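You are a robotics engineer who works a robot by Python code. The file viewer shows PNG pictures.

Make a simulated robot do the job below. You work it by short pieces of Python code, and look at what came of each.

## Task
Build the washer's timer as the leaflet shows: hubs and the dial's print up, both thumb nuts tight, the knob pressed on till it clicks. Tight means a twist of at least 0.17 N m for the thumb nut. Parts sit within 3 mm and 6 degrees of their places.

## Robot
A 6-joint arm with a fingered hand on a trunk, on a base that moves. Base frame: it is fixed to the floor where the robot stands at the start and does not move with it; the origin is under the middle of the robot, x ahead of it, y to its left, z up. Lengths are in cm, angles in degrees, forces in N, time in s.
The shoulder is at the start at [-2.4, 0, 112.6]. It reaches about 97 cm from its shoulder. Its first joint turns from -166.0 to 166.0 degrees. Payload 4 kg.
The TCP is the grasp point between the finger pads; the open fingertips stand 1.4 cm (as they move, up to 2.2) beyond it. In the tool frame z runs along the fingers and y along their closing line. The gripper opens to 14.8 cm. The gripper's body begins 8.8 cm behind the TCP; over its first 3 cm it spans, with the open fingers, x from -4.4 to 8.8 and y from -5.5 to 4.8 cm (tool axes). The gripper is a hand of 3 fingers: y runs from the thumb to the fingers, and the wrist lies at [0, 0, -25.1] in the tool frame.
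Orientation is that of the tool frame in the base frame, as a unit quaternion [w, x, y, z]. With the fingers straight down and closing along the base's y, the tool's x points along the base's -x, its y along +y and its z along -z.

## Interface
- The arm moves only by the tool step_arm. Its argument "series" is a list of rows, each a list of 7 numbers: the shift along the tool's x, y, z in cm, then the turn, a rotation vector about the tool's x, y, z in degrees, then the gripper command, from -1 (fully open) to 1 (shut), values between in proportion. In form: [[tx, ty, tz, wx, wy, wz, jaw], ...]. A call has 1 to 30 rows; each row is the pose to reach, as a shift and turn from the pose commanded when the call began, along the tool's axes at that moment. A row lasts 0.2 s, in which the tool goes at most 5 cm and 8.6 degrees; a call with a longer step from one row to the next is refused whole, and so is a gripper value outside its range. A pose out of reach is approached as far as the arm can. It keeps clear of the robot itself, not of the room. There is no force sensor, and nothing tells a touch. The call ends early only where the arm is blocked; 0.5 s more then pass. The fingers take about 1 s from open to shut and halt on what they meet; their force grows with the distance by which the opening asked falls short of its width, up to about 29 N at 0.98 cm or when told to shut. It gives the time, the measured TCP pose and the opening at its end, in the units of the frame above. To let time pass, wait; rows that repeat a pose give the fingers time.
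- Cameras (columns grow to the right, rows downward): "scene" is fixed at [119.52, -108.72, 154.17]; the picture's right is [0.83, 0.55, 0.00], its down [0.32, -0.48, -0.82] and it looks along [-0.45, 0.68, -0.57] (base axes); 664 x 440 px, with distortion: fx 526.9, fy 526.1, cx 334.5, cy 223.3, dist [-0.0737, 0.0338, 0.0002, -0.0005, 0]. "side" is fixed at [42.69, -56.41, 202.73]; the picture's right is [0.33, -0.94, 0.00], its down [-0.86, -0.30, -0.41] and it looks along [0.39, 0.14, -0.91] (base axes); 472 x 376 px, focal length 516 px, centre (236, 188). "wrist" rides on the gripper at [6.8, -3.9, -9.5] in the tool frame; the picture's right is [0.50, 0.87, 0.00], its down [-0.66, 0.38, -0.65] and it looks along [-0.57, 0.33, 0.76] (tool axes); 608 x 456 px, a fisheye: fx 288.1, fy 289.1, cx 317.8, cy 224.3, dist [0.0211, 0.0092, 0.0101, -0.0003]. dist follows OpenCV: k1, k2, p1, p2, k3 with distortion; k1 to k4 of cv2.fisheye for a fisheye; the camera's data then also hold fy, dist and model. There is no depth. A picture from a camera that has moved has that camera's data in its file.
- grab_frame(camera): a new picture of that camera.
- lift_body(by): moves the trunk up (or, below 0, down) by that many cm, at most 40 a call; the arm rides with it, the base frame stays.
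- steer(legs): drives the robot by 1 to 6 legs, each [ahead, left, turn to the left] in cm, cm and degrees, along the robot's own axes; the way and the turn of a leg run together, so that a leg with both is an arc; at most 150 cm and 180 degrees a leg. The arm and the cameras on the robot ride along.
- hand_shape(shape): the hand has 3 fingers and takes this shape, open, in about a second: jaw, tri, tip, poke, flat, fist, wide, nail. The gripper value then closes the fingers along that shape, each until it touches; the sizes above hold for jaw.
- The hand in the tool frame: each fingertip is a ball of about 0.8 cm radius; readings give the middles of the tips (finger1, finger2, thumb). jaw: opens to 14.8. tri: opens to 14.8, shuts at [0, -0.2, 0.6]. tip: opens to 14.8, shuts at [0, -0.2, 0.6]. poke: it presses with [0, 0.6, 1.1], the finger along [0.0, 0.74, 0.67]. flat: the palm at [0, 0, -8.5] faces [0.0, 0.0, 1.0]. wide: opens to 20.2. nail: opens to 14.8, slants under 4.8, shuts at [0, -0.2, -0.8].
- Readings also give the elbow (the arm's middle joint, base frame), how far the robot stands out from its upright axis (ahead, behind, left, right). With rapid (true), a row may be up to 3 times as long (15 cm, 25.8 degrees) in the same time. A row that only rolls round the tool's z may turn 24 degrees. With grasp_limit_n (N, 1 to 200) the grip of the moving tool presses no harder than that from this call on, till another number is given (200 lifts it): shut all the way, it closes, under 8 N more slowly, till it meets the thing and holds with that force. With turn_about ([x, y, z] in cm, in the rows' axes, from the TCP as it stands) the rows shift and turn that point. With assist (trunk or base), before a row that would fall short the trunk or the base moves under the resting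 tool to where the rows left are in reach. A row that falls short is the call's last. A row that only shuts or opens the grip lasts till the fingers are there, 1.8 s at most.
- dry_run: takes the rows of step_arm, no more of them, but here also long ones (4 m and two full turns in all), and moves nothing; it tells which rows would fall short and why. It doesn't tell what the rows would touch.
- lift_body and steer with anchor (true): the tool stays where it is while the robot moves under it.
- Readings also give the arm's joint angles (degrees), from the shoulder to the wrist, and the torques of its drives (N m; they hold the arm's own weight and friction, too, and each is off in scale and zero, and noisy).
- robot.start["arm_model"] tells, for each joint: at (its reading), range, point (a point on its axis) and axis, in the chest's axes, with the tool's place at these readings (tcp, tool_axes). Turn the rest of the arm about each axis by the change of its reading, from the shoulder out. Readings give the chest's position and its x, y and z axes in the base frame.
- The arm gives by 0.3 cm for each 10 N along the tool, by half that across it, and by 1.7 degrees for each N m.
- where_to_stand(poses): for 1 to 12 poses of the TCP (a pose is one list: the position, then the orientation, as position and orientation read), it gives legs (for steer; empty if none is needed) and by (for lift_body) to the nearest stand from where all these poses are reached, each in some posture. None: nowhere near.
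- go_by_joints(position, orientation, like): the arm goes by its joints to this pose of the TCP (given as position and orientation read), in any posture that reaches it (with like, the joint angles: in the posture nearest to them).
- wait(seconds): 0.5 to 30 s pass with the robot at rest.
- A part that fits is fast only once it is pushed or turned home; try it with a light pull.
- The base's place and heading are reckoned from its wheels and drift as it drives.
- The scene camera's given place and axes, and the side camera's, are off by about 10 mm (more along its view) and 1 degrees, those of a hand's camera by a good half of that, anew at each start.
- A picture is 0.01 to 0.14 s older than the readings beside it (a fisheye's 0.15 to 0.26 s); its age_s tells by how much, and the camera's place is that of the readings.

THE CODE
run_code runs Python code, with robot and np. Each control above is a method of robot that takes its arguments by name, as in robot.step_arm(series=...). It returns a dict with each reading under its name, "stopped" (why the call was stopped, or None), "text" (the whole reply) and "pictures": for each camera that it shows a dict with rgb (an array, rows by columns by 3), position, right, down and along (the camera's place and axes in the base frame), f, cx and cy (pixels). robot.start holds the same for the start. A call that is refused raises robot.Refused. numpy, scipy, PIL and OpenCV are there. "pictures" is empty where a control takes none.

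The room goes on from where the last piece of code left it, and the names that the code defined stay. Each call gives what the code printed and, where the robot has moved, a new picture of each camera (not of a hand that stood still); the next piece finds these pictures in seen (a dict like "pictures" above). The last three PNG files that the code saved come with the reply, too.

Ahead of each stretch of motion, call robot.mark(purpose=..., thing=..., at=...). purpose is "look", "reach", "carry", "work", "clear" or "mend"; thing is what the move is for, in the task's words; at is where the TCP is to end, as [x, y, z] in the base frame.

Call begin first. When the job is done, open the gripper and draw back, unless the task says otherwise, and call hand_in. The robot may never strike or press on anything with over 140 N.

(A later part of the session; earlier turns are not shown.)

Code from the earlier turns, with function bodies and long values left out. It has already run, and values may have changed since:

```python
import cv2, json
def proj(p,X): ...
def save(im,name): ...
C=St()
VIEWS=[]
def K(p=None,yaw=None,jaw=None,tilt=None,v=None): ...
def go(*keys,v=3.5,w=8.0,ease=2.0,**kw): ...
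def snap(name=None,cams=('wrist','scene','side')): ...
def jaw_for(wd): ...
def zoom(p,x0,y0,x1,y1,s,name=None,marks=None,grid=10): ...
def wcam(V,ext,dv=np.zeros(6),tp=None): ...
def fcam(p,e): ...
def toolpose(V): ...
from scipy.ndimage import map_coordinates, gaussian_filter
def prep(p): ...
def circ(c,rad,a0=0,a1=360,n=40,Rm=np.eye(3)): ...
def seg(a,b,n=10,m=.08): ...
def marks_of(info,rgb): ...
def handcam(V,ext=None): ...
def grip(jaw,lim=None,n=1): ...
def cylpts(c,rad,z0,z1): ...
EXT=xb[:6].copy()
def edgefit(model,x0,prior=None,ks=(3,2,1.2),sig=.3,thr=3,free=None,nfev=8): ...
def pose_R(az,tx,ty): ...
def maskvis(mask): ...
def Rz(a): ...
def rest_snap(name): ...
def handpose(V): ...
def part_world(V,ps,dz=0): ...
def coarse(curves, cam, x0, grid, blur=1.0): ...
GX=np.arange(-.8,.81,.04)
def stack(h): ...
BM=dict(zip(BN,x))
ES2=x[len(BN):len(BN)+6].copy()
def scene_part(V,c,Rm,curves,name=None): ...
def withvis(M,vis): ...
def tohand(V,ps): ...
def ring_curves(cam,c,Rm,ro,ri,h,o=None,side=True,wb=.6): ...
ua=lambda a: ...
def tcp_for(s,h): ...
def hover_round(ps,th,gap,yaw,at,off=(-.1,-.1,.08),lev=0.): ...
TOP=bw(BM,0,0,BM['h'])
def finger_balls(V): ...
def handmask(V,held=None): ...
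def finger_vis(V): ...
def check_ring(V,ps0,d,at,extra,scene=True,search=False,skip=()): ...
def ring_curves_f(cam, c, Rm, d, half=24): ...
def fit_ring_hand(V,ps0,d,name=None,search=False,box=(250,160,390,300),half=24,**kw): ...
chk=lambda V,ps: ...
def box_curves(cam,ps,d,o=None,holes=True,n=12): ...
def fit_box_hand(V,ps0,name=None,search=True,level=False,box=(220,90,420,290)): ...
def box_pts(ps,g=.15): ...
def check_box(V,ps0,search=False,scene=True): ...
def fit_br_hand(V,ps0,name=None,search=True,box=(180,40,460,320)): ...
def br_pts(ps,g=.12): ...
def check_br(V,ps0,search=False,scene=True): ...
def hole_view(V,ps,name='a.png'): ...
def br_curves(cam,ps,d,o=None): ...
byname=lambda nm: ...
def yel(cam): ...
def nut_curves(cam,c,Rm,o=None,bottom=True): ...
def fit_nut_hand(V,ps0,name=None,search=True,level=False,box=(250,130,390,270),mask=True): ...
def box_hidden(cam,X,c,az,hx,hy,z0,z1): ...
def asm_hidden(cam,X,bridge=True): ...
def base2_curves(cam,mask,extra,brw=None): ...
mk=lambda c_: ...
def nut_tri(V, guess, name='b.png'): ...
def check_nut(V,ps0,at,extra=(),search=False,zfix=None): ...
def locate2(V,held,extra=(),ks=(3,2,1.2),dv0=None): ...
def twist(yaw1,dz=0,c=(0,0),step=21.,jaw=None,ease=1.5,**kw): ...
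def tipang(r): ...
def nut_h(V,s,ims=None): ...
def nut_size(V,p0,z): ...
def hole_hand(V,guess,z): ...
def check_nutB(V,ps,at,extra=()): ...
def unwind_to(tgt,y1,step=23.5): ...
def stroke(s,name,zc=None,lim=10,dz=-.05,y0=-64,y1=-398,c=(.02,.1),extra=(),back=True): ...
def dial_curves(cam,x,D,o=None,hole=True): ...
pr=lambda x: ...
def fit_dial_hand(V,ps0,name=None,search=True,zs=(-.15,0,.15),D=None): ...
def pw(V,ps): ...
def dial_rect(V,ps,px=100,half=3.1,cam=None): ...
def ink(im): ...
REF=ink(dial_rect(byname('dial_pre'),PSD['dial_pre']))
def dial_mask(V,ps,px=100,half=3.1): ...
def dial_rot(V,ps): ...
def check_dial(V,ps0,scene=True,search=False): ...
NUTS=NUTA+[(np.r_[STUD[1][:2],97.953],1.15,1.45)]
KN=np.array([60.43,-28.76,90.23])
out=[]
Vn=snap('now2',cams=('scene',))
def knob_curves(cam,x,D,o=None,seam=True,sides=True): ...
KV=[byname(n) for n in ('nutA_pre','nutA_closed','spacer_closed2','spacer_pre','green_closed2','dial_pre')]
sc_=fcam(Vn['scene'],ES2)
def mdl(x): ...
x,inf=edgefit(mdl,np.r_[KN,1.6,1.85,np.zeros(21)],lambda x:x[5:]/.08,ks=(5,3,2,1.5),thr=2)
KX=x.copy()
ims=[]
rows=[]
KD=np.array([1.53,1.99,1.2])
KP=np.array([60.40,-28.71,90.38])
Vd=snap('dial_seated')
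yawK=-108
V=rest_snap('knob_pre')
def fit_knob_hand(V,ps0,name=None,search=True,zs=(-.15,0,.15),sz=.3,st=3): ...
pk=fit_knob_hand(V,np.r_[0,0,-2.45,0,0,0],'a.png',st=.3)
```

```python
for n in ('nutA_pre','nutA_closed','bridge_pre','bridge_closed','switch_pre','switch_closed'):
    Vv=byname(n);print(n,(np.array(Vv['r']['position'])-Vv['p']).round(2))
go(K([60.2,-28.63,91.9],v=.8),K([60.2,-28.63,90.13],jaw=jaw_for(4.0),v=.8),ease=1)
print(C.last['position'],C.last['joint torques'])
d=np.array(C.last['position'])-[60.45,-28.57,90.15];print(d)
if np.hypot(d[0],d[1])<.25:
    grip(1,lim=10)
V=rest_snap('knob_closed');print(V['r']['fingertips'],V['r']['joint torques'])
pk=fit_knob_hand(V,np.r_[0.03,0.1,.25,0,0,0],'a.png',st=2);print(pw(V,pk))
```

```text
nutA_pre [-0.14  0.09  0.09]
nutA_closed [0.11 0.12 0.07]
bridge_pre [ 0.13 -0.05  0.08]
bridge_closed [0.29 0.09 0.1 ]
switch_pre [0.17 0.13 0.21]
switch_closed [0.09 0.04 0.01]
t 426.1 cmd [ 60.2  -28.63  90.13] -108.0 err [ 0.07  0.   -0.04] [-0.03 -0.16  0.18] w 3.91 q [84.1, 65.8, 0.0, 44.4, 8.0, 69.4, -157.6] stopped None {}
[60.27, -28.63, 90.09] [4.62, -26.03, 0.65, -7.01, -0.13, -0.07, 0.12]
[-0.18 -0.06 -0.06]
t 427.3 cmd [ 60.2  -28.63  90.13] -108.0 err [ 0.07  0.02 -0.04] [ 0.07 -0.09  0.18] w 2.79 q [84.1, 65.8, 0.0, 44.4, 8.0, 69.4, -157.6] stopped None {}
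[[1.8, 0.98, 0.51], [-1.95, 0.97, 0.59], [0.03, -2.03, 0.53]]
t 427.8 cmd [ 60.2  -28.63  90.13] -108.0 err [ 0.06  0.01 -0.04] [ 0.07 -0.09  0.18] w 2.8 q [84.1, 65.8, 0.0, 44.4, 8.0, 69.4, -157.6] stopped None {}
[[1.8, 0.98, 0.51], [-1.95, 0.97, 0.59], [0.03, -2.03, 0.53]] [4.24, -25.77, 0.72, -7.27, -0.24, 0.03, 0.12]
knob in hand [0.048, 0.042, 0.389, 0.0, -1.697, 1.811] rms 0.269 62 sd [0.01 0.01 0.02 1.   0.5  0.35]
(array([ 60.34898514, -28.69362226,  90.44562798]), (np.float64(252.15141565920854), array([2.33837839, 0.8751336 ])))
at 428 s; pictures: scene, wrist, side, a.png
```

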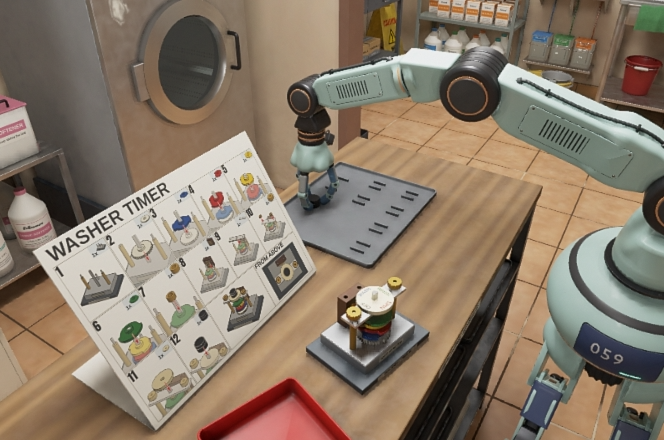

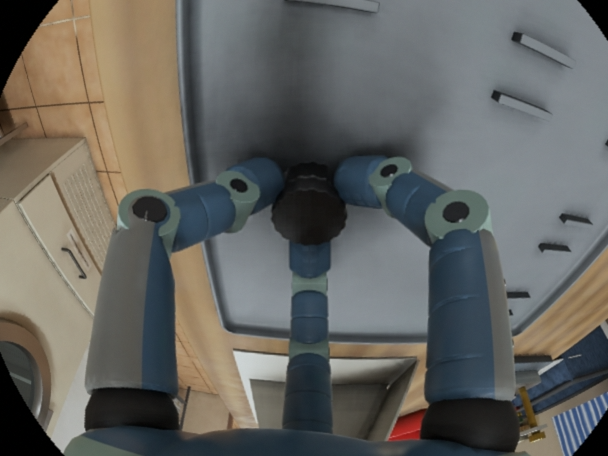

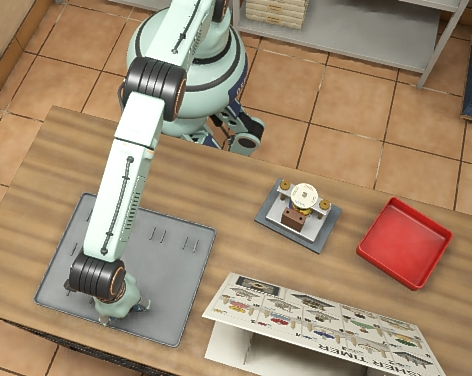

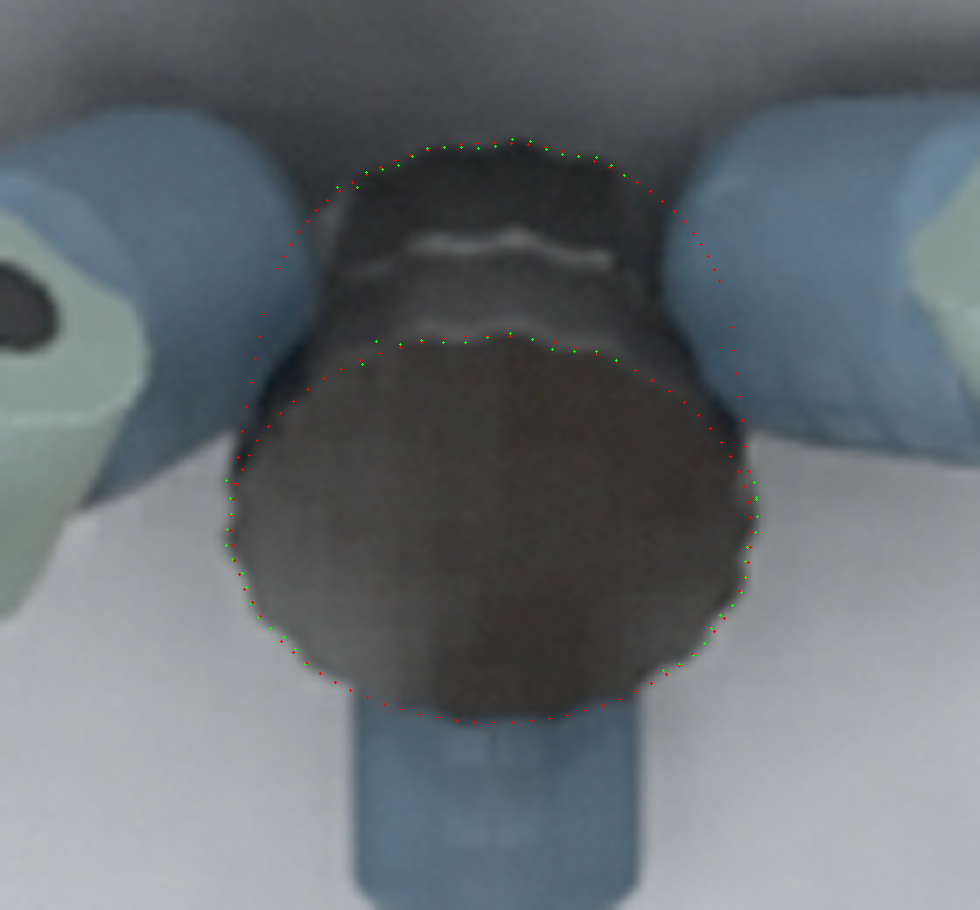

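```python
def flute(c,r,a,b,ph,a0,a1,n,Rm):
    t=np.radians(a0+(np.arange(n)+.5)/n*(a1-a0));w=18*(t-np.radians(ph));rr=r+a*np.cos(w)+b*np.cos(2*w);dr=-18*a*np.sin(w)-36*b*np.sin(2*w)
    er=np.c_[np.cos(t),np.sin(t),0*t];et=np.c_[-np.sin(t),np.cos(t),0*t];T=et*rr[:,None]+er*dr[:,None]
    return np.array(c)+(er*rr[:,None])@Rm.T,(T/np.linalg.norm(T,axis=1,keepdims=True))@Rm.T
def knob2(cam,x,D,o=None,ot=None,ca=None):
    # D: r, a, b, height, seam depth, near top radius, far edge drop
    o=o or {};ot=o if ot is None else ot;c=np.array(x[:3]);Rm=pose_R(0,x[4],x[5]);r,a,b,hh,hs,rn,dz=D;n=Rm[:,2]
    if ca is None: d=cam['position']-c;ca=np.degrees(np.arctan2(d[1],d[0]))
    return [(cam,*flute(c-n*dz,r,a,b,x[3],ca+85,ca+275,100,Rm),dict(ot,w=.7)),
            (cam,*flute(c,rn,a,b,x[3],ca-45,ca+45,40,Rm),dict(ot,w=.3)),
            (cam,*flute(c-n*hh,r,a,b,x[3],ca-65,ca+65,65,Rm),dict(o,w=.7))]
Vp,Vc_=byname('knob_pre'),byname('knob_closed')
KV2=[byname(n) for n in ('nutA_pre','nutA_closed','spacer_closed2','spacer_pre','green_closed2','knob_pre')]
for V in KV2+[Vc_]: V['km']=handmask(V)
cas=[np.degrees(np.arctan2(*(wcam(V,EXT)['position']-KP)[1::-1])) for V in KV2+[Vc_]]
def mdl(x):
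    M=[];D=[x[4],x[5],x[6],x[7],.8,x[8],x[9]]
    for i,V in enumerate(KV2): M+=knob2(wcam(V,EXT,np.r_[x[10+3*i:13+3*i],0,0,0]),np.r_[x[:4],0,0],D,dict(vis=maskvis(V['km'])),ca=cas[i])
    return M
best=None
for ph in (0,5,10,15):
    x,inf=edgefit(mdl,np.r_[KX[:3],ph,1.53,.025,0,1.99,1.52,.01,KX[5:20],-.07,-.05,0],lambda x:np.r_[x[10:]/.08,(x[9]-.01)/.01],ks=(2.5,2,1.5,1.2),thr=2);print(x[:10].round(3),round(inf['rms'],3),inf['n'])
    if best is None or inf['rms']<best[1]['rms']: best=(x,inf)
x,inf=best;print(x[10:].round(2),inf['sd'][:10].round(3));KD2=np.array([x[4],x[5],x[6],x[7],.8,x[8],x[9]]);KPH=x[3]
def fit_knob_hand(V,ps0,name=None,sz=.3,st=3,ks=(2.5,2,1.5,1.2)):
    h=handcam(V);m=handmask(V);d=h['position']-ps0[:3];ca=np.degrees(np.arctan2(d[1],d[0]))
    cv=lambda x:knob2(h,x,KD2,dict(vis=maskvis(m)),{},ca)
    ps,inf=edgefit(cv,ps0,lambda x:np.r_[(x[4:6]-ps0[4:6])/st,(x[2]-ps0[2])/sz,(x[3]-ps0[3])/5],ks=ks,thr=2)
    print('knob in hand',ps.round(3).tolist(),'bottom',(ps[:3]-pose_R(0,*ps[4:6])[:,2]*KD2[3]).round(3),'rms',round(inf['rms'],3),inf['n'],'sd',inf['sd'].round(2))
    if name:
        img=(255*np.clip(V['wrist']['rgb']/220.,0,1)**.65).astype(np.uint8)
        u,v=proj(h,ps[:3]-[0,0,.8]).astype(int);zoom(img,u-70,v-65,u+70,v+65,7,name,marks_of(inf,V['wrist']['rgb']))
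    return ps
for st in (.2,3):
    pk0=fit_knob_hand(Vp,np.r_[.11,-.35,-2.38,KPH+108,0,0],'b.png',st=st)
    pk=fit_knob_hand(Vc_,np.r_[.03,.06,.35,KPH+108,0,0],'a.png',st=st)
```

```text
[ 6.0412e+01 -2.8703e+01  9.0417e+01 -1.0470e+00  1.5410e+00  2.8000e-02
  0.0000e+00  1.9400e+00  1.4790e+00  1.4000e-02] 0.075 1151
[ 6.0412e+01 -2.8703e+01  9.0417e+01  8.9540e+00  1.5410e+00 -2.8000e-02
  0.0000e+00  1.9400e+00  1.4790e+00  1.4000e-02] 0.075 1150
[ 6.0412e+01 -2.8703e+01  9.0417e+01  8.9540e+00  1.5410e+00 -2.8000e-02
  0.0000e+00  1.9400e+00  1.4790e+00  1.4000e-02] 0.075 1150
[ 6.0412e+01 -2.8703e+01  9.0417e+01  1.8954e+01  1.5410e+00  2.8000e-02
  0.0000e+00  1.9400e+00  1.4790e+00  1.4000e-02] 0.075 1150
[ 0.04  0.06 -0.04 -0.01 -0.01 -0.03 -0.03 -0.06  0.01  0.1  -0.03  0.04
 -0.04  0.06 -0.02 -0.06 -0.02  0.05] [0.044 0.04  0.062 0.129 0.008 0.001 0.001 0.013 0.009 0.007]
knob in hand [0.135, -0.352, -2.415, 127.13, 0.055, -0.084] bottom [ 0.138 -0.35  -4.355] rms 0.077 194 sd [0.01 0.01 0.01 0.35 0.17 0.18]
knob in hand [0.015, 0.009, 0.381, 123.868, -0.066, 0.261] bottom [ 0.006  0.007 -1.559] rms 0.104 167 sd [0.01 0.01 0.01 0.35 0.18 0.17]
knob in hand [0.08, -0.37, -2.381, 126.918, 0.478, -1.842] bottom [ 0.143 -0.354 -4.32 ] rms 0.083 203 sd [0.01 0.01 0.01 0.38 0.29 0.29]
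knob in hand [0.028, 0.011, 0.387, 124.131, -0.256, 1.18] bottom [-0.012  0.003 -1.553] rms 0.102 164 sd [0.01 0.01 0.01 0.43 0.36 0.28]
at 428 s; pictures: b.png, a.png
```

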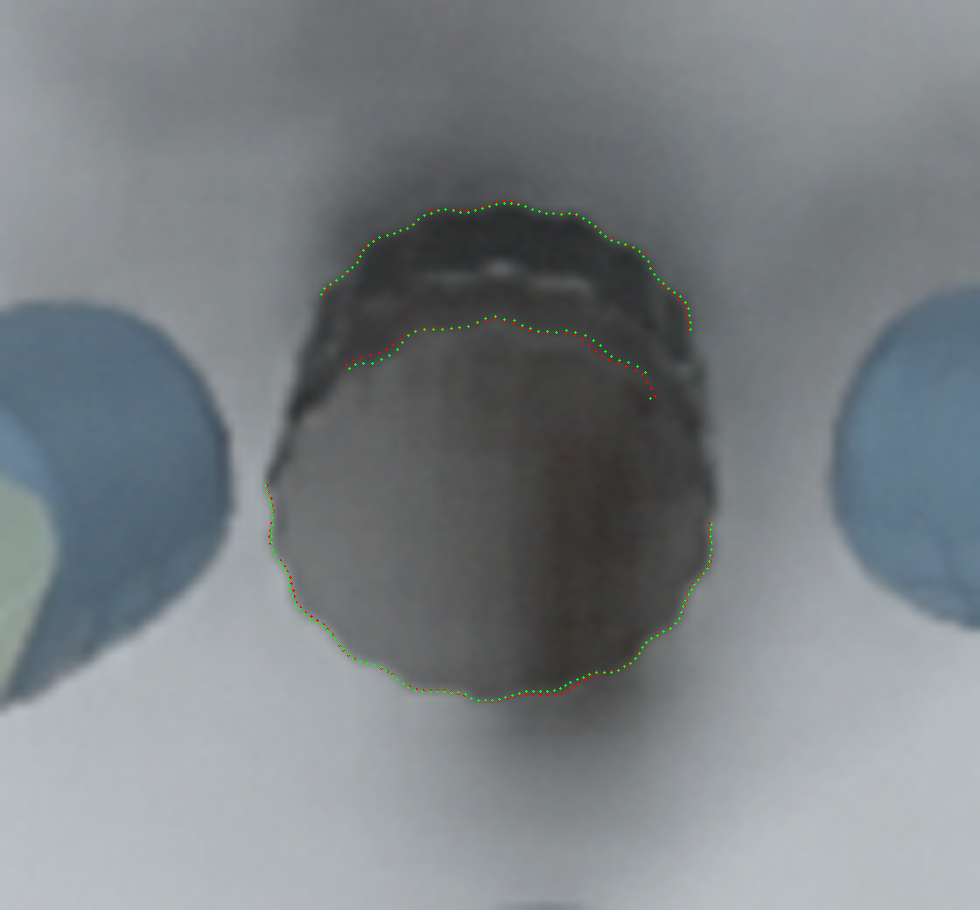

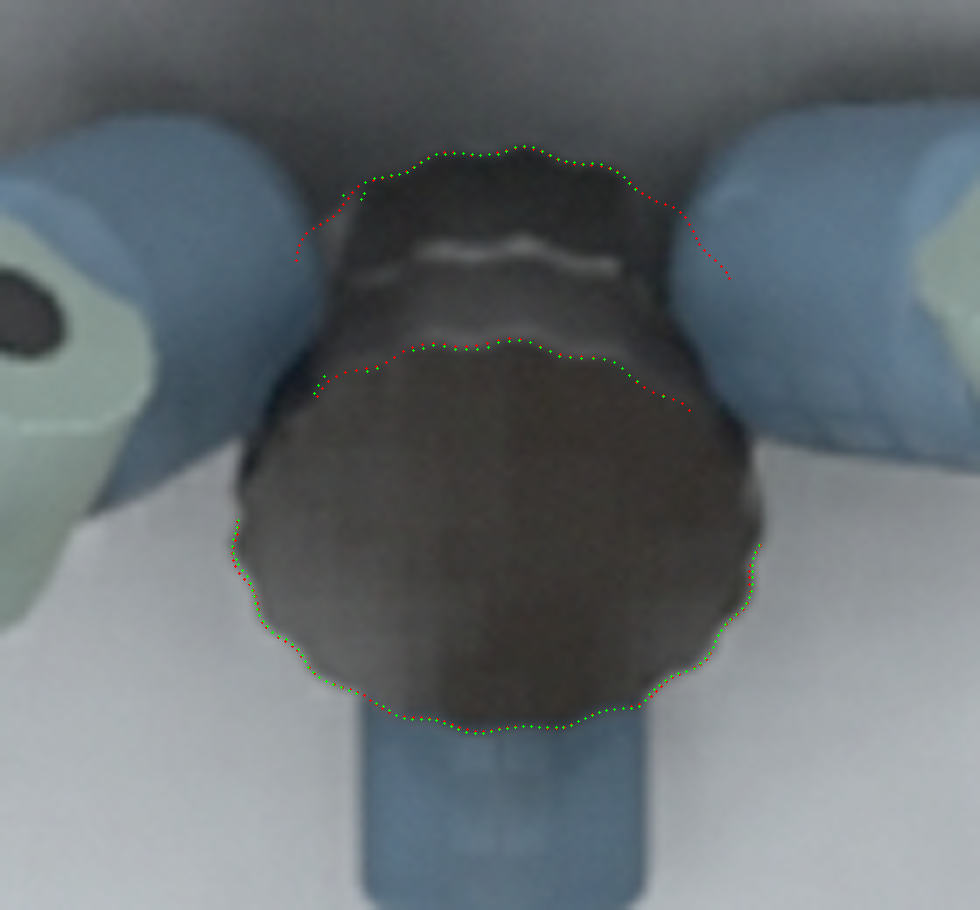

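```python
pk=np.array([.018,.01,.381,124,0,.3]);KH=1.99
DIALC=[(np.r_[TOP[:2],98.0],2.97,.64)]
def check_knob(V,pk0,scene=True,st=1.):
    ps=fit_knob_hand(V,pk0,'c.png',st=st)
    locate2(V,[cylpts(ps[:2],1.65,ps[2]-2.05,ps[2]+.05)],NUTS+DIALC)
    c,az,tl,Rm=part_world(V,ps,-KH);e=c-TOP
    print('bottom - shaft top',e.round(3),'flute az',round(az%20,1),'tilt',tl.round(2),'tau',V['r']['joint torques'],V['r']['fingertips'])
    if scene:
        vis=finger_vis(V);ct=part_world(V,ps)[0];sc_=fcam(V['scene'],ES2)
        xs=scene_part(V,ct,Rm,lambda cam,c:withvis(knob_curves(cam,np.r_[c,0,-tl[1],tl[0]],[1.54,1.95,0]),vis),'b.png')
    zoom(V['wrist'],130,0,490,300,3,'a.png',marks_of(V['binfo'],V['wrist']['rgb']))
    return ps,e,tl
robot.mark(purpose="carry",thing="knob",at=[94.85,-56.85,102.0])
yaw=-62;p=TOP+[0,0,.45+KH-pk[2]]-Rz(yaw).apply([pk[0],pk[1],0])-np.array([.08,-.12,.05])
go(K(C.p+[0,0,1.2],v=1.2),K([64,-30.5,96.5],yaw=-106),K([85,-44.5,103.3],yaw=-78),K(p+[-.5,.6,.8],yaw=yaw-1),K(p,yaw=yaw,v=.8),v=3.2)
V=rest_snap('knob_hover');pk,e,tl=check_knob(V,pk)
```

```text
t 432.1 cmd [ 94.74 -56.76 101.99] -62.0 err [ 0.05 -0.07  0.11] [ 0.1  -0.06 -0.26] w 2.79 q [45.7, 22.0, 0.0, 98.1, 6.5, 54.9, -165.4] stopped None {}
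t 432.6 cmd [ 94.74 -56.76 101.99] -62.0 err [ 0.04 -0.06  0.12] [ 0.1  -0.06 -0.26] w 2.79 q [45.7, 22.0, 0.0, 98.1, 6.6, 54.9, -165.4] stopped None {}
knob in hand [-0.057, -0.036, 0.402, 124.504, 0.989, -1.352] bottom [-0.011 -0.002 -1.538] rms 0.074 170 sd [0.01 0.01 0.01 0.39 0.31 0.26]
dv [-0.12 -0.    0.04 -0.2   0.01 -0.32] rms 0.128 122 hand-cmd [-0.041 -0.08   0.095] [-0.06 -0.07 -0.54]
bottom - shaft top [-0.142  0.058  0.517] flute az 2.0 tilt [-1.57  0.81] tau [2.63, -17.17, 0.75, -6.7, -0.18, 0.02, 0.15] [[1.8, 0.98, 0.51], [-1.78, 1.06, 0.6], [-0.01, -2.15, 0.52]]
scene says: right -0.058 down 0.240 rms 0.1
at 433 s; pictures: scene, wrist, side, c.png, b.png, a.png
```

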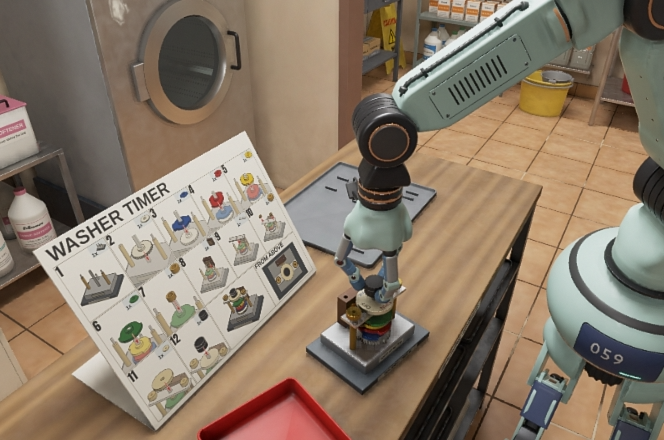

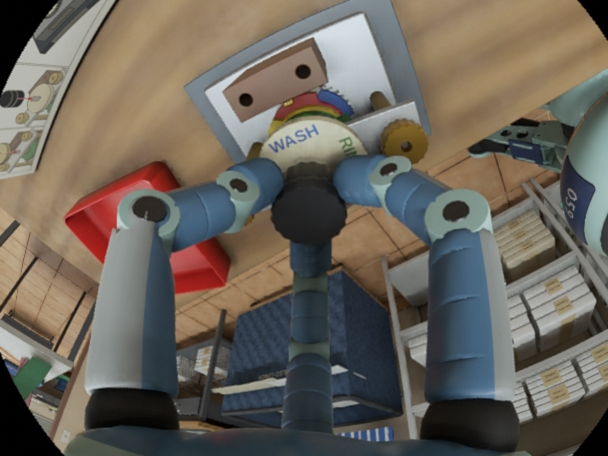

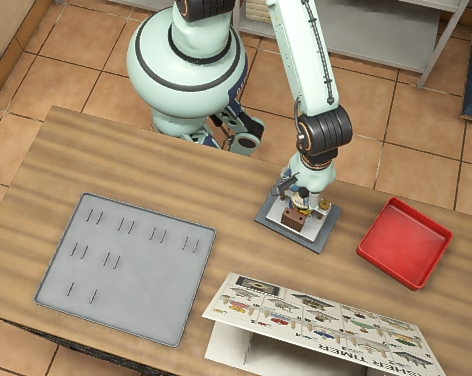

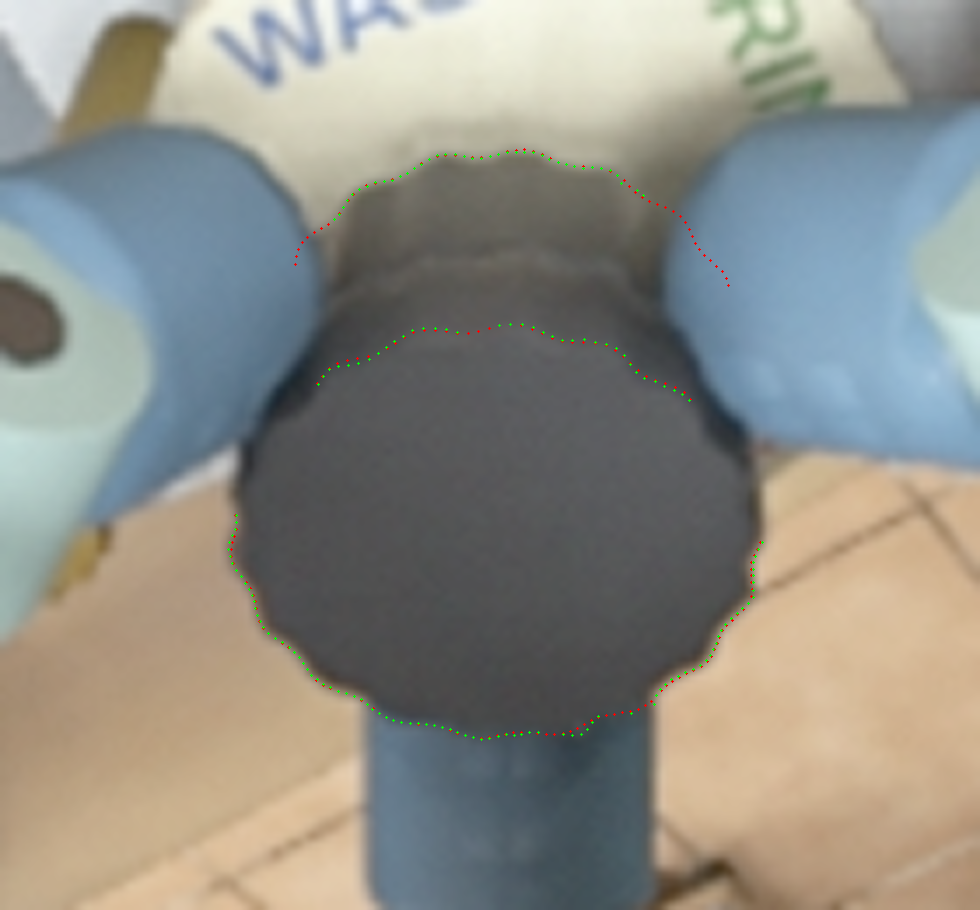

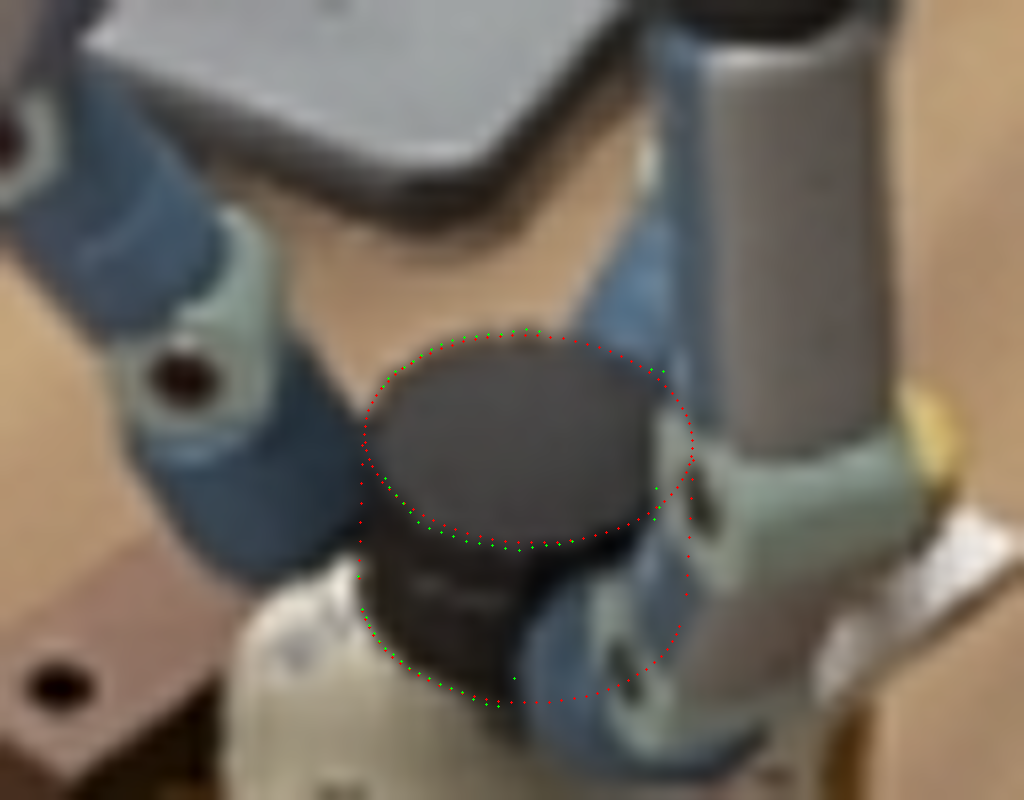

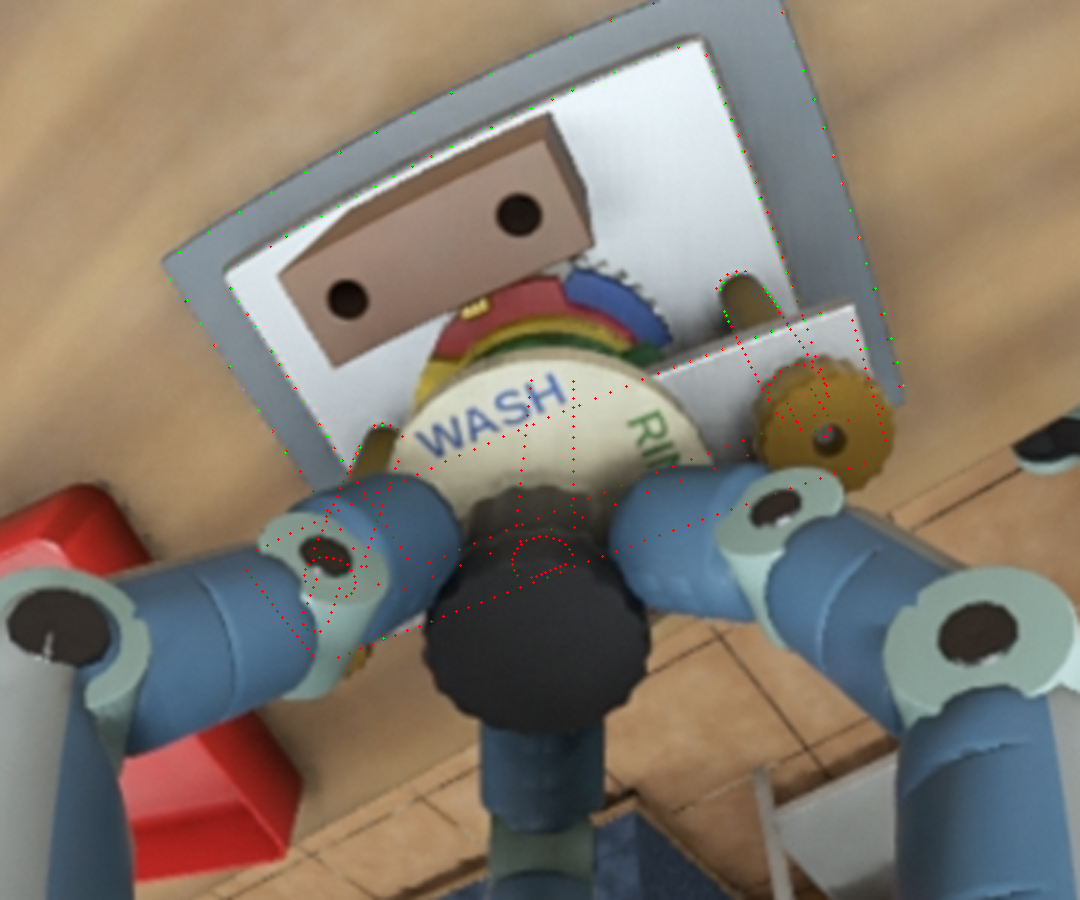

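```python
Vs=byname('knob_closed');scs=fcam(Vs['scene'],ES2)
xd,i3=edgefit(lambda x:ring_curves(scs,np.r_[TOP[:2],98.63]+x[:3],np.eye(3),x[3],0,0),np.r_[0,0,0,2.94],lambda x:np.r_[x[:3]@scs['along']/.02],ks=(1.5,1.))
print('dial in scene: right %.3f down %.3f R %.3f'%(xd[:3]@scs['right'],xd[:3]@scs['down'],xd[3]),i3['rms'])
u,v=proj(scs,TOP).astype(int);im1=zoom(Vs['scene'],u-32,v-25,u+32,v+30,12,None,marks_of(i3,Vs['scene']['rgb'])+[(proj(scs,circ(TOP,.49,n=20)[0]),(0,0,255))])
# dial as seen by the wrist camera now
cam=wcam(V,EXT,V['dv'],V['tp']);vis=lambda c_,X,uv:maskvis(V['mask'])(c_,X,uv)
xw,i4=edgefit(lambda x:ring_curves(cam,np.r_[TOP[:2],98.63]+x[:3],np.eye(3),2.94,0,.62,dict(vis=vis))+[(cam,*circ(np.r_[TOP[:2],98.63]+x[:3],2.94,70,230,60),dict(vis=vis))],np.zeros(3),lambda x:np.r_[x[2]/.03],ks=(2,1.2),thr=2);print('dial in wrist',xw.round(3),i4['rms'],i4['n'])
def world_print(V,cam,z=98.63):
    h=cam;Rm=pose_R(BM['az'],0,0);c0=np.r_[TOP[:2],z];px=100;half=3.1;n=620;g=(np.arange(n)+.5)/px-half
    X,Y=np.meshgrid(g,-g);P_=c0+np.c_[X.ravel(),Y.ravel(),0*X.ravel()]@Rm.T;uv=proj(h,P_)
    I=ink(cv2.remap(V['wrist']['rgb'],uv[:,0].reshape(n,n).astype(np.float32),uv[:,1].reshape(n,n).astype(np.float32),cv2.INTER_CUBIC))
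    m=cv2.erode(maskvis(V['mask'])(h,P_,uv).reshape(n,n).astype(np.uint8),np.ones((15,15)))>0;rr=np.hypot(X,Y);m&=(rr>1.4)&(rr<2.75)
    yy,xx=np.nonzero(m[::3,::3]);yy=yy*3;xx=xx*3;a=I[yy,xx];c=(n-1)/2;Rs=gaussian_filter(REF,1)
    def sc(z):
        t=np.radians(z[0]-.8);X=xx-c-z[1];Y=c-yy-z[2];Xr=np.cos(t)*X+np.sin(t)*Y;Yr=-np.sin(t)*X+np.cos(t)*Y
        return -np.corrcoef(a,map_coordinates(Rs,[c-Yr,c+Xr],order=1))[0,1]+1e-3*z[0]**2
    from scipy.optimize import minimize
    o=minimize(sc,[0,0,0],method='Nelder-Mead',options=dict(initial_simplex=np.vstack([np.zeros(3),np.diag([1,4,4])]),xatol=.02,fatol=1e-5))
    return o.x[0],(Rm@[o.x[1]/100,o.x[2]/100,0])[:2],-o.fun
print('print says dial at',world_print(V,cam))
# knob: joint fit with free size
sc_=fcam(V['scene'],ES2);fv=finger_vis(V);ph,Rh=handpose(V);ct=ph+Rh.apply(pk[:3]);d=cam['position']-ct;ca=np.degrees(np.arctan2(d[1],d[0]));mh=handmask(V)
def mdl(x):
    D=KD2*x[4];xs=np.r_[x[:3]+xd[:3],0,0,0]
    return knob2(cam,np.r_[x[:4],0,0],D,dict(vis=maskvis(mh)),{},ca)[::2]+withvis(knob_curves(sc_,xs,[1.54*x[4]+x[5],1.95*x[4],0],dict(w=1)),fv)
xj,i5=edgefit(mdl,np.r_[ct+[.1,-.06,-.15],pk[3]+C.yaw,1.015,0],lambda x:np.r_[(x[5]+.02)/.03],ks=(2,1.5,1.2),thr=2)
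print('joint',xj.round(3),'bottom-top',(xj[:3]-[0,0,2.0]-TOP).round(3),'in hand',Rh.inv().apply(xj[:3]-ph).round(3),i5['sd'].round(3))
im2=zoom(V['scene'],u-32,v-35,u+32,v+20,12,None,marks_of(i5,V['scene']['rgb']));save(np.hstack([im1,im2]),'a.png')
```

```text
dial in scene: right -0.017 down -0.144 R 2.943 0.06580455653276916
dial in wrist [ 0.072  0.057 -0.   ] 0.09007262781790211 76
print says dial at (np.float64(-0.37538666745227134), array([0.10819072, 0.05334143]), np.float64(0.924371906851188))
joint [ 9.48680e+01 -5.69700e+01  1.02199e+02  6.17260e+01  1.03100e+00
  1.10000e-02] bottom-top [ 0.03  -0.075  0.219] in hand [0.191 0.091 0.115] [0.008 0.006 0.011 0.346 0.002 0.014]
at 433 s; pictures: a.png
```

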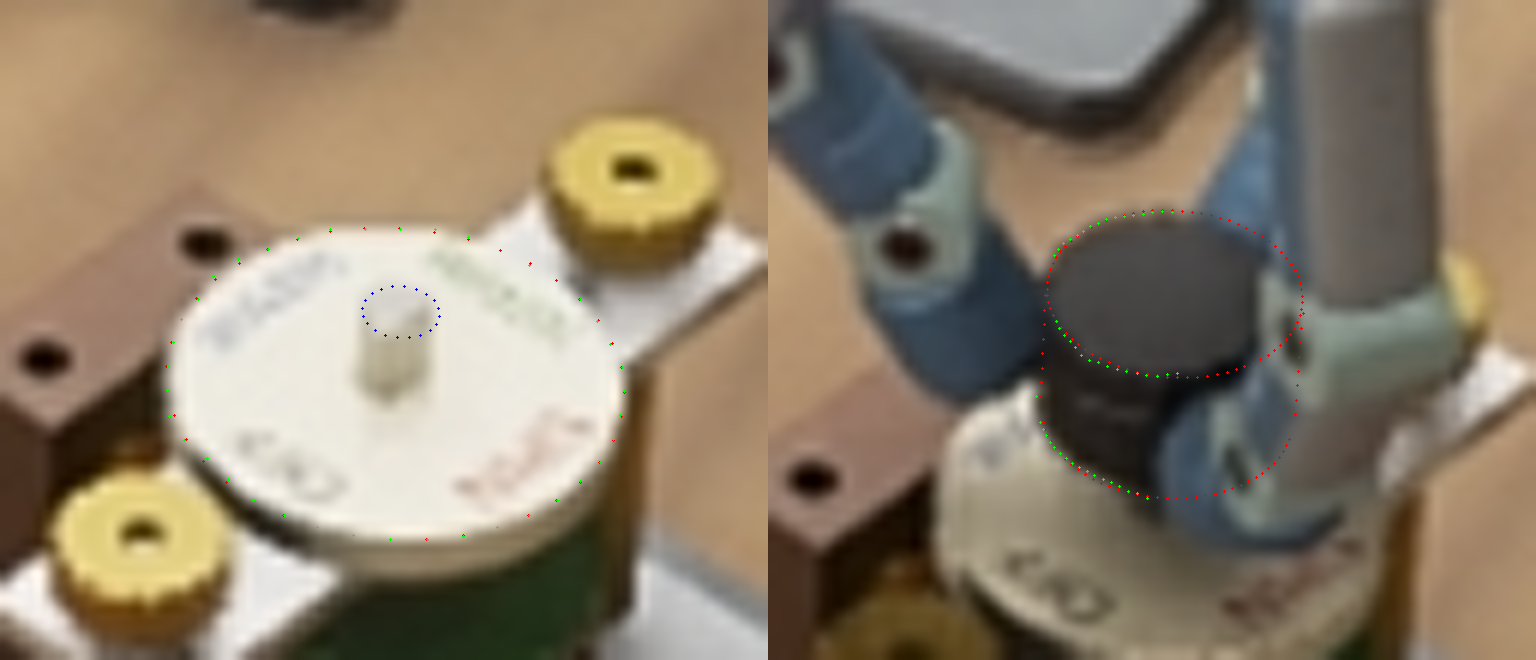

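```python
KD2=KD2*1.017;KH=2.0
pk=np.array([.09,.05,.25,124.5,0,0])
def check_knob(V,pk0,scene=True,st=.3):
    ps=fit_knob_hand(V,pk0,'c.png',st=st)
    locate2(V,[cylpts(ps[:2],1.65,ps[2]-2.05,ps[2]+.05)],NUTS+DIALC)
    c,az,tl,Rm=part_world(V,ps,-KH);e=c-TOP
    print('bottom - shaft top',e.round(3),'flute az',round(az%20,1),'tilt',tl.round(2),'tau',V['r']['joint torques'],V['r']['fingertips'])
    cam=wcam(V,EXT,V['dv'],V['tp']);o=world_print(V,cam,98.7);print('dial by print',round(o[0],2),o[1].round(3),round(o[2],2),'-> knob rel. dial',(e[:2]-o[1]).round(3))
    if scene:
        vis=finger_vis(V);ct=part_world(V,ps)[0];sc_=fcam(V['scene'],ES2)
        xs=scene_part(V,ct,Rm,lambda cam,c:withvis(knob_curves(cam,np.r_[c,0,-tl[1],tl[0]],[1.56,1.98,0]),vis),'b.png')
    zoom(V['wrist'],130,0,490,300,3,'a.png',marks_of(V['binfo'],V['wrist']['rgb']))
    return ps,e,tl
pk,e,tl=check_knob(V,pk)
p=C.p+[.06,.07,0]
go(K(p+[0,0,-.2],v=.15),K(p+[0,0,-.62],v=.12),ease=1)
V=rest_snap('knob_try');pk,e,tl=check_knob(V,pk)
```

```text
knob in hand [0.068, 0.029, 0.249, 124.386, 0.517, -0.8] bottom [ 0.096  0.047 -1.724] rms 0.089 169 sd [0.01 0.01 0.01 0.36 0.22 0.2 ]
dv [-0.12 -0.    0.04 -0.2   0.01 -0.32] rms 0.128 122 hand-cmd [-0.041 -0.08   0.095] [-0.06 -0.07 -0.54]
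bottom - shaft top [-0.05  -0.014  0.354] flute az 1.8 tilt [-0.9   0.54] tau [2.63, -17.17, 0.75, -6.7, -0.18, 0.02, 0.15] [[1.8, 0.98, 0.51], [-1.78, 1.06, 0.6], [-0.01, -2.15, 0.52]]
dial by print -0.32 [0.083 0.076] 0.94 -> knob rel. dial [-0.132 -0.09 ]
scene says: right -0.066 down 0.036 rms 0.08
t 434.0 cmd [ 94.8  -56.69 101.37] -62.0 err [ 0.16 -0.1   0.06] [ 0.1  -0.06 -0.26] w 2.77 q [45.6, 22.3, 0.0, 98.7, 6.6, 53.9, -165.5] stopped None {}
t 434.5 cmd [ 94.8  -56.69 101.37] -62.0 err [ 0.17 -0.09  0.07] [ 0.1  -0.06 -0.26] w 2.77 q [45.6, 22.3, 0.0, 98.7, 6.6, 54.0, -165.5] stopped None {}
knob in hand [0.084, 0.051, 0.241, 123.361, 0.594, -1.127] bottom [ 0.123  0.071 -1.732] rms 0.075 174 sd [0.01 0.01 0.01 0.35 0.22 0.2 ]
dv [-0.13  0.    0.04 -0.22  0.01 -0.26] rms 0.158 125 hand-cmd [-0.023 -0.097  0.098] [-0.03 -0.04 -0.56]
bottom - shaft top [ 0.061  0.026 -0.272] flute az 0.8 tilt [-1.08  0.76] tau [2.68, -16.88, 0.98, -6.61, -0.2, 0.02, 0.16] [[1.79, 1.1, 0.54], [-1.78, 1.06, 0.6], [-0.09, -2.13, 0.55]]
dial by print -0.28 [0.091 0.072] 0.94 -> knob rel. dial [-0.03  -0.045]
scene says: right -0.071 down 0.038 rms 0.05
at 435 s; pictures: scene, wrist, side, c.png, b.png, a.png
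```

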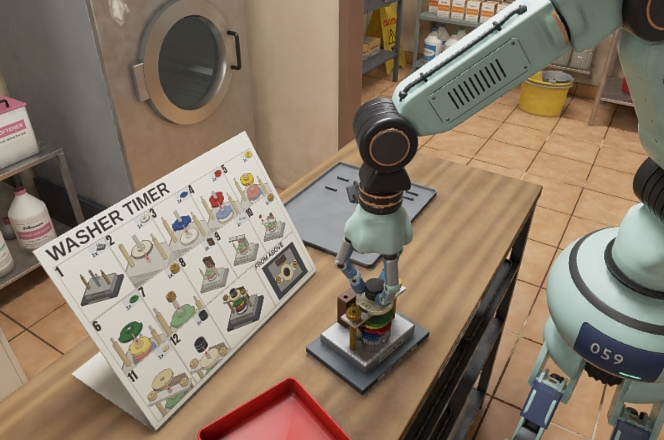

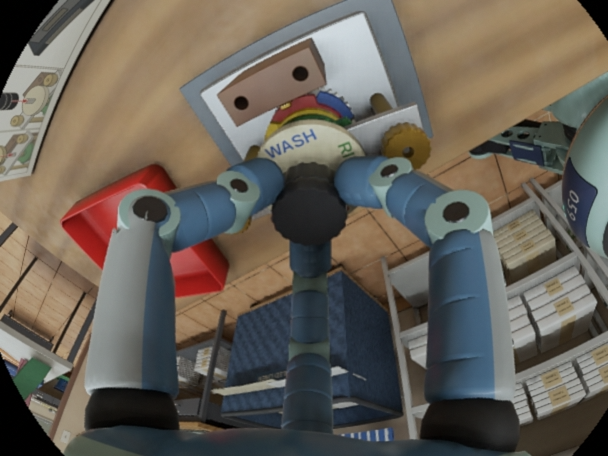

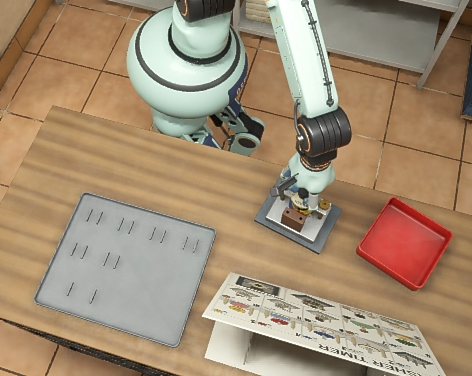

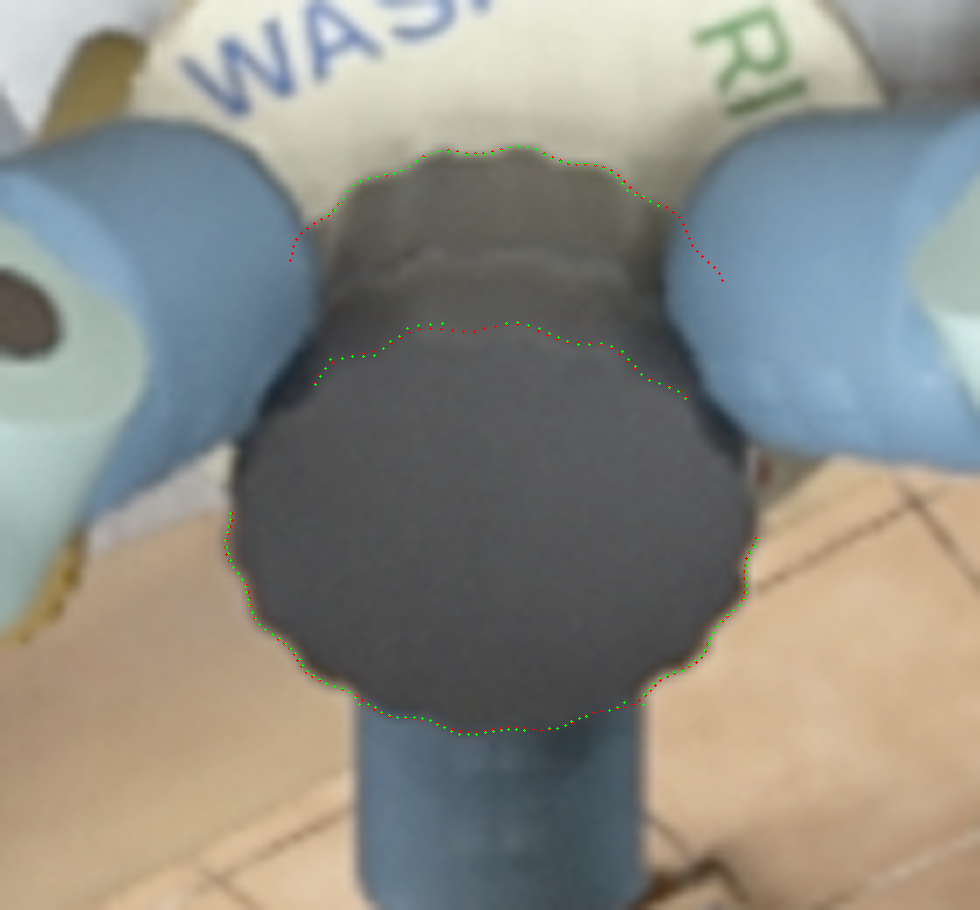

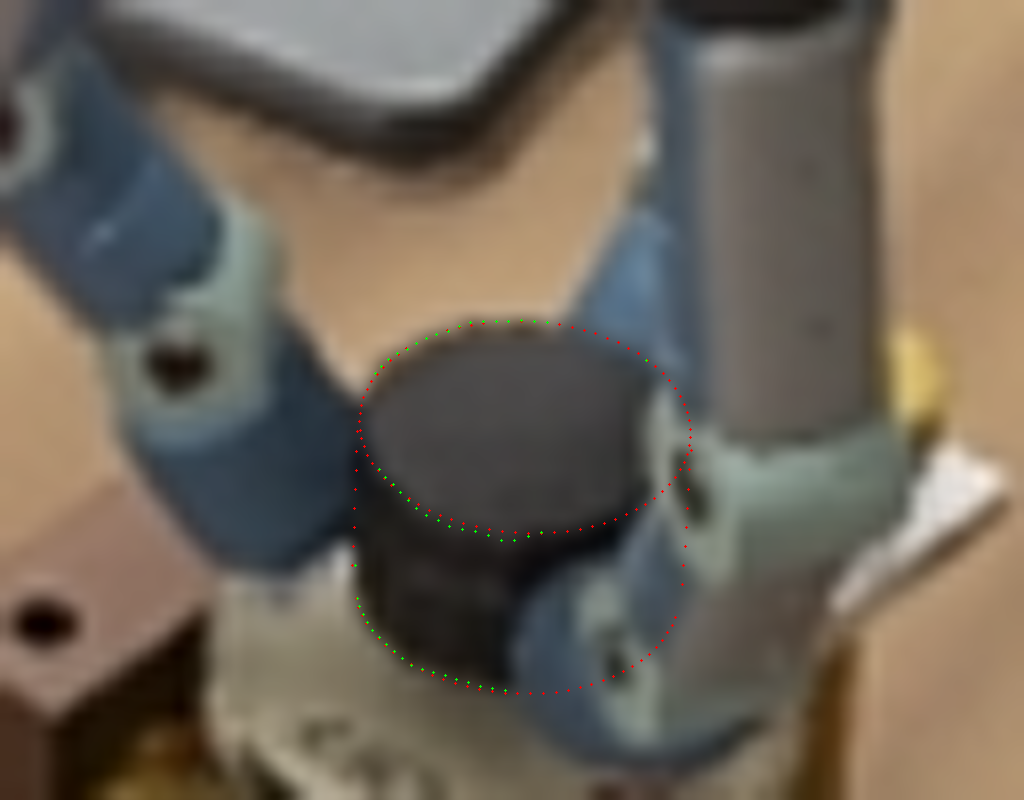

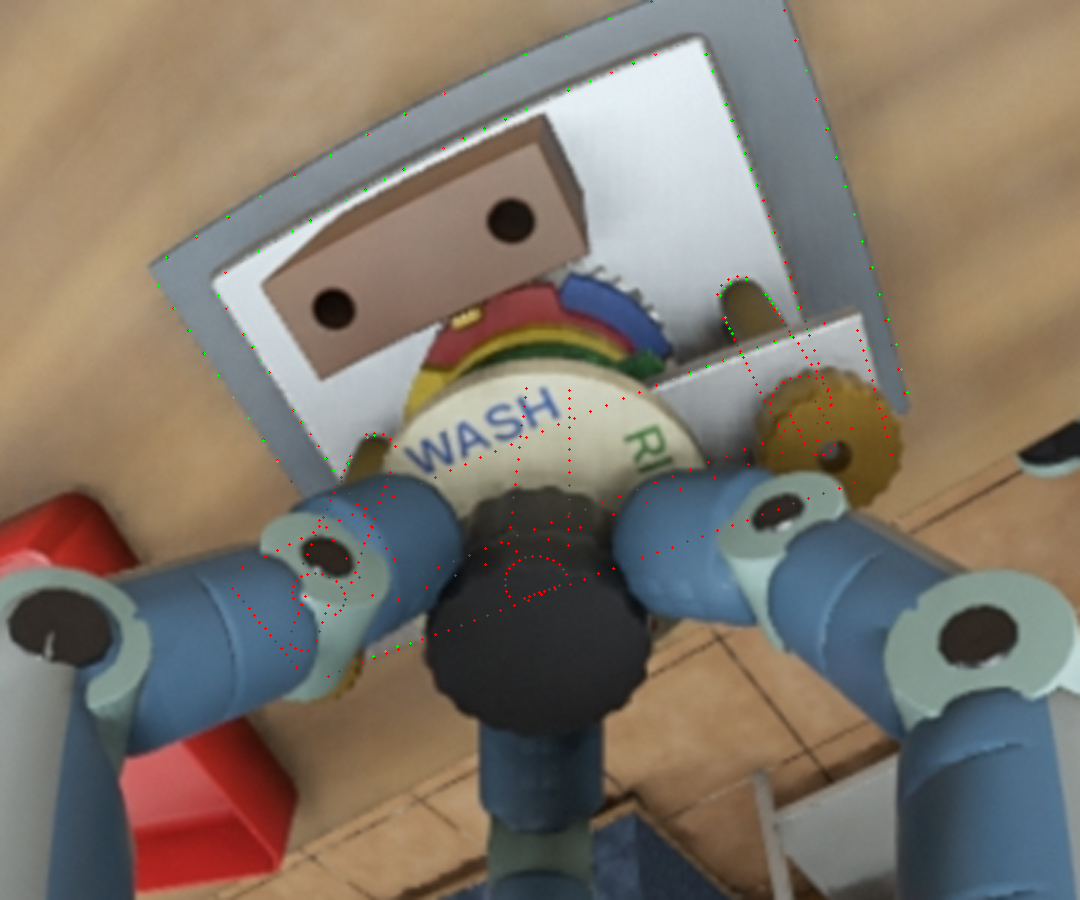

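```python
go(K(C.p+[0,0,-.5],v=.15),ease=1)
V=rest_snap('knob_in');pk,e,tl=check_knob(V,pk)
```

```text
t 435.9 cmd [ 94.8  -56.69 100.87] -62.0 err [ 0.19 -0.2   0.01] [ 0.1  -0.06 -0.26] w 2.77 q [45.6, 22.8, 0.0, 98.9, 6.7, 53.3, -165.5] stopped None {}
t 436.4 cmd [ 94.8  -56.69 100.87] -62.0 err [ 0.19 -0.2   0.  ] [ 0.1  -0.06 -0.26] w 2.77 q [45.6, 22.8, 0.0, 99.0, 6.7, 53.3, -165.5] stopped None {}
knob in hand [0.078, 0.043, 0.228, 123.807, 0.757, -1.348] bottom [ 0.124  0.069 -1.744] rms 0.069 166 sd [0.01 0.01 0.01 0.36 0.22 0.2 ]
dv [-0.23  0.1   0.03 -0.21  0.05 -0.27] rms 0.129 121 hand-cmd [-0.05  -0.102  0.055] [-0.06 -0.03 -0.55]
bottom - shaft top [ 0.033  0.018 -0.827] flute az 1.3 tilt [-1.33  0.91] tau [2.61, -17.14, 0.71, -6.69, -0.23, -0.04, 0.14] [[1.83, 0.99, 0.47], [-1.78, 1.06, 0.6], [-0.03, -2.16, 0.65]]
dial by print -0.28 [0.084 0.077] 0.95 -> knob rel. dial [-0.051 -0.059]
scene says: right -0.064 down -0.001 rms 0.1
at 436 s; pictures: scene, wrist, side, c.png, b.png, a.png
```

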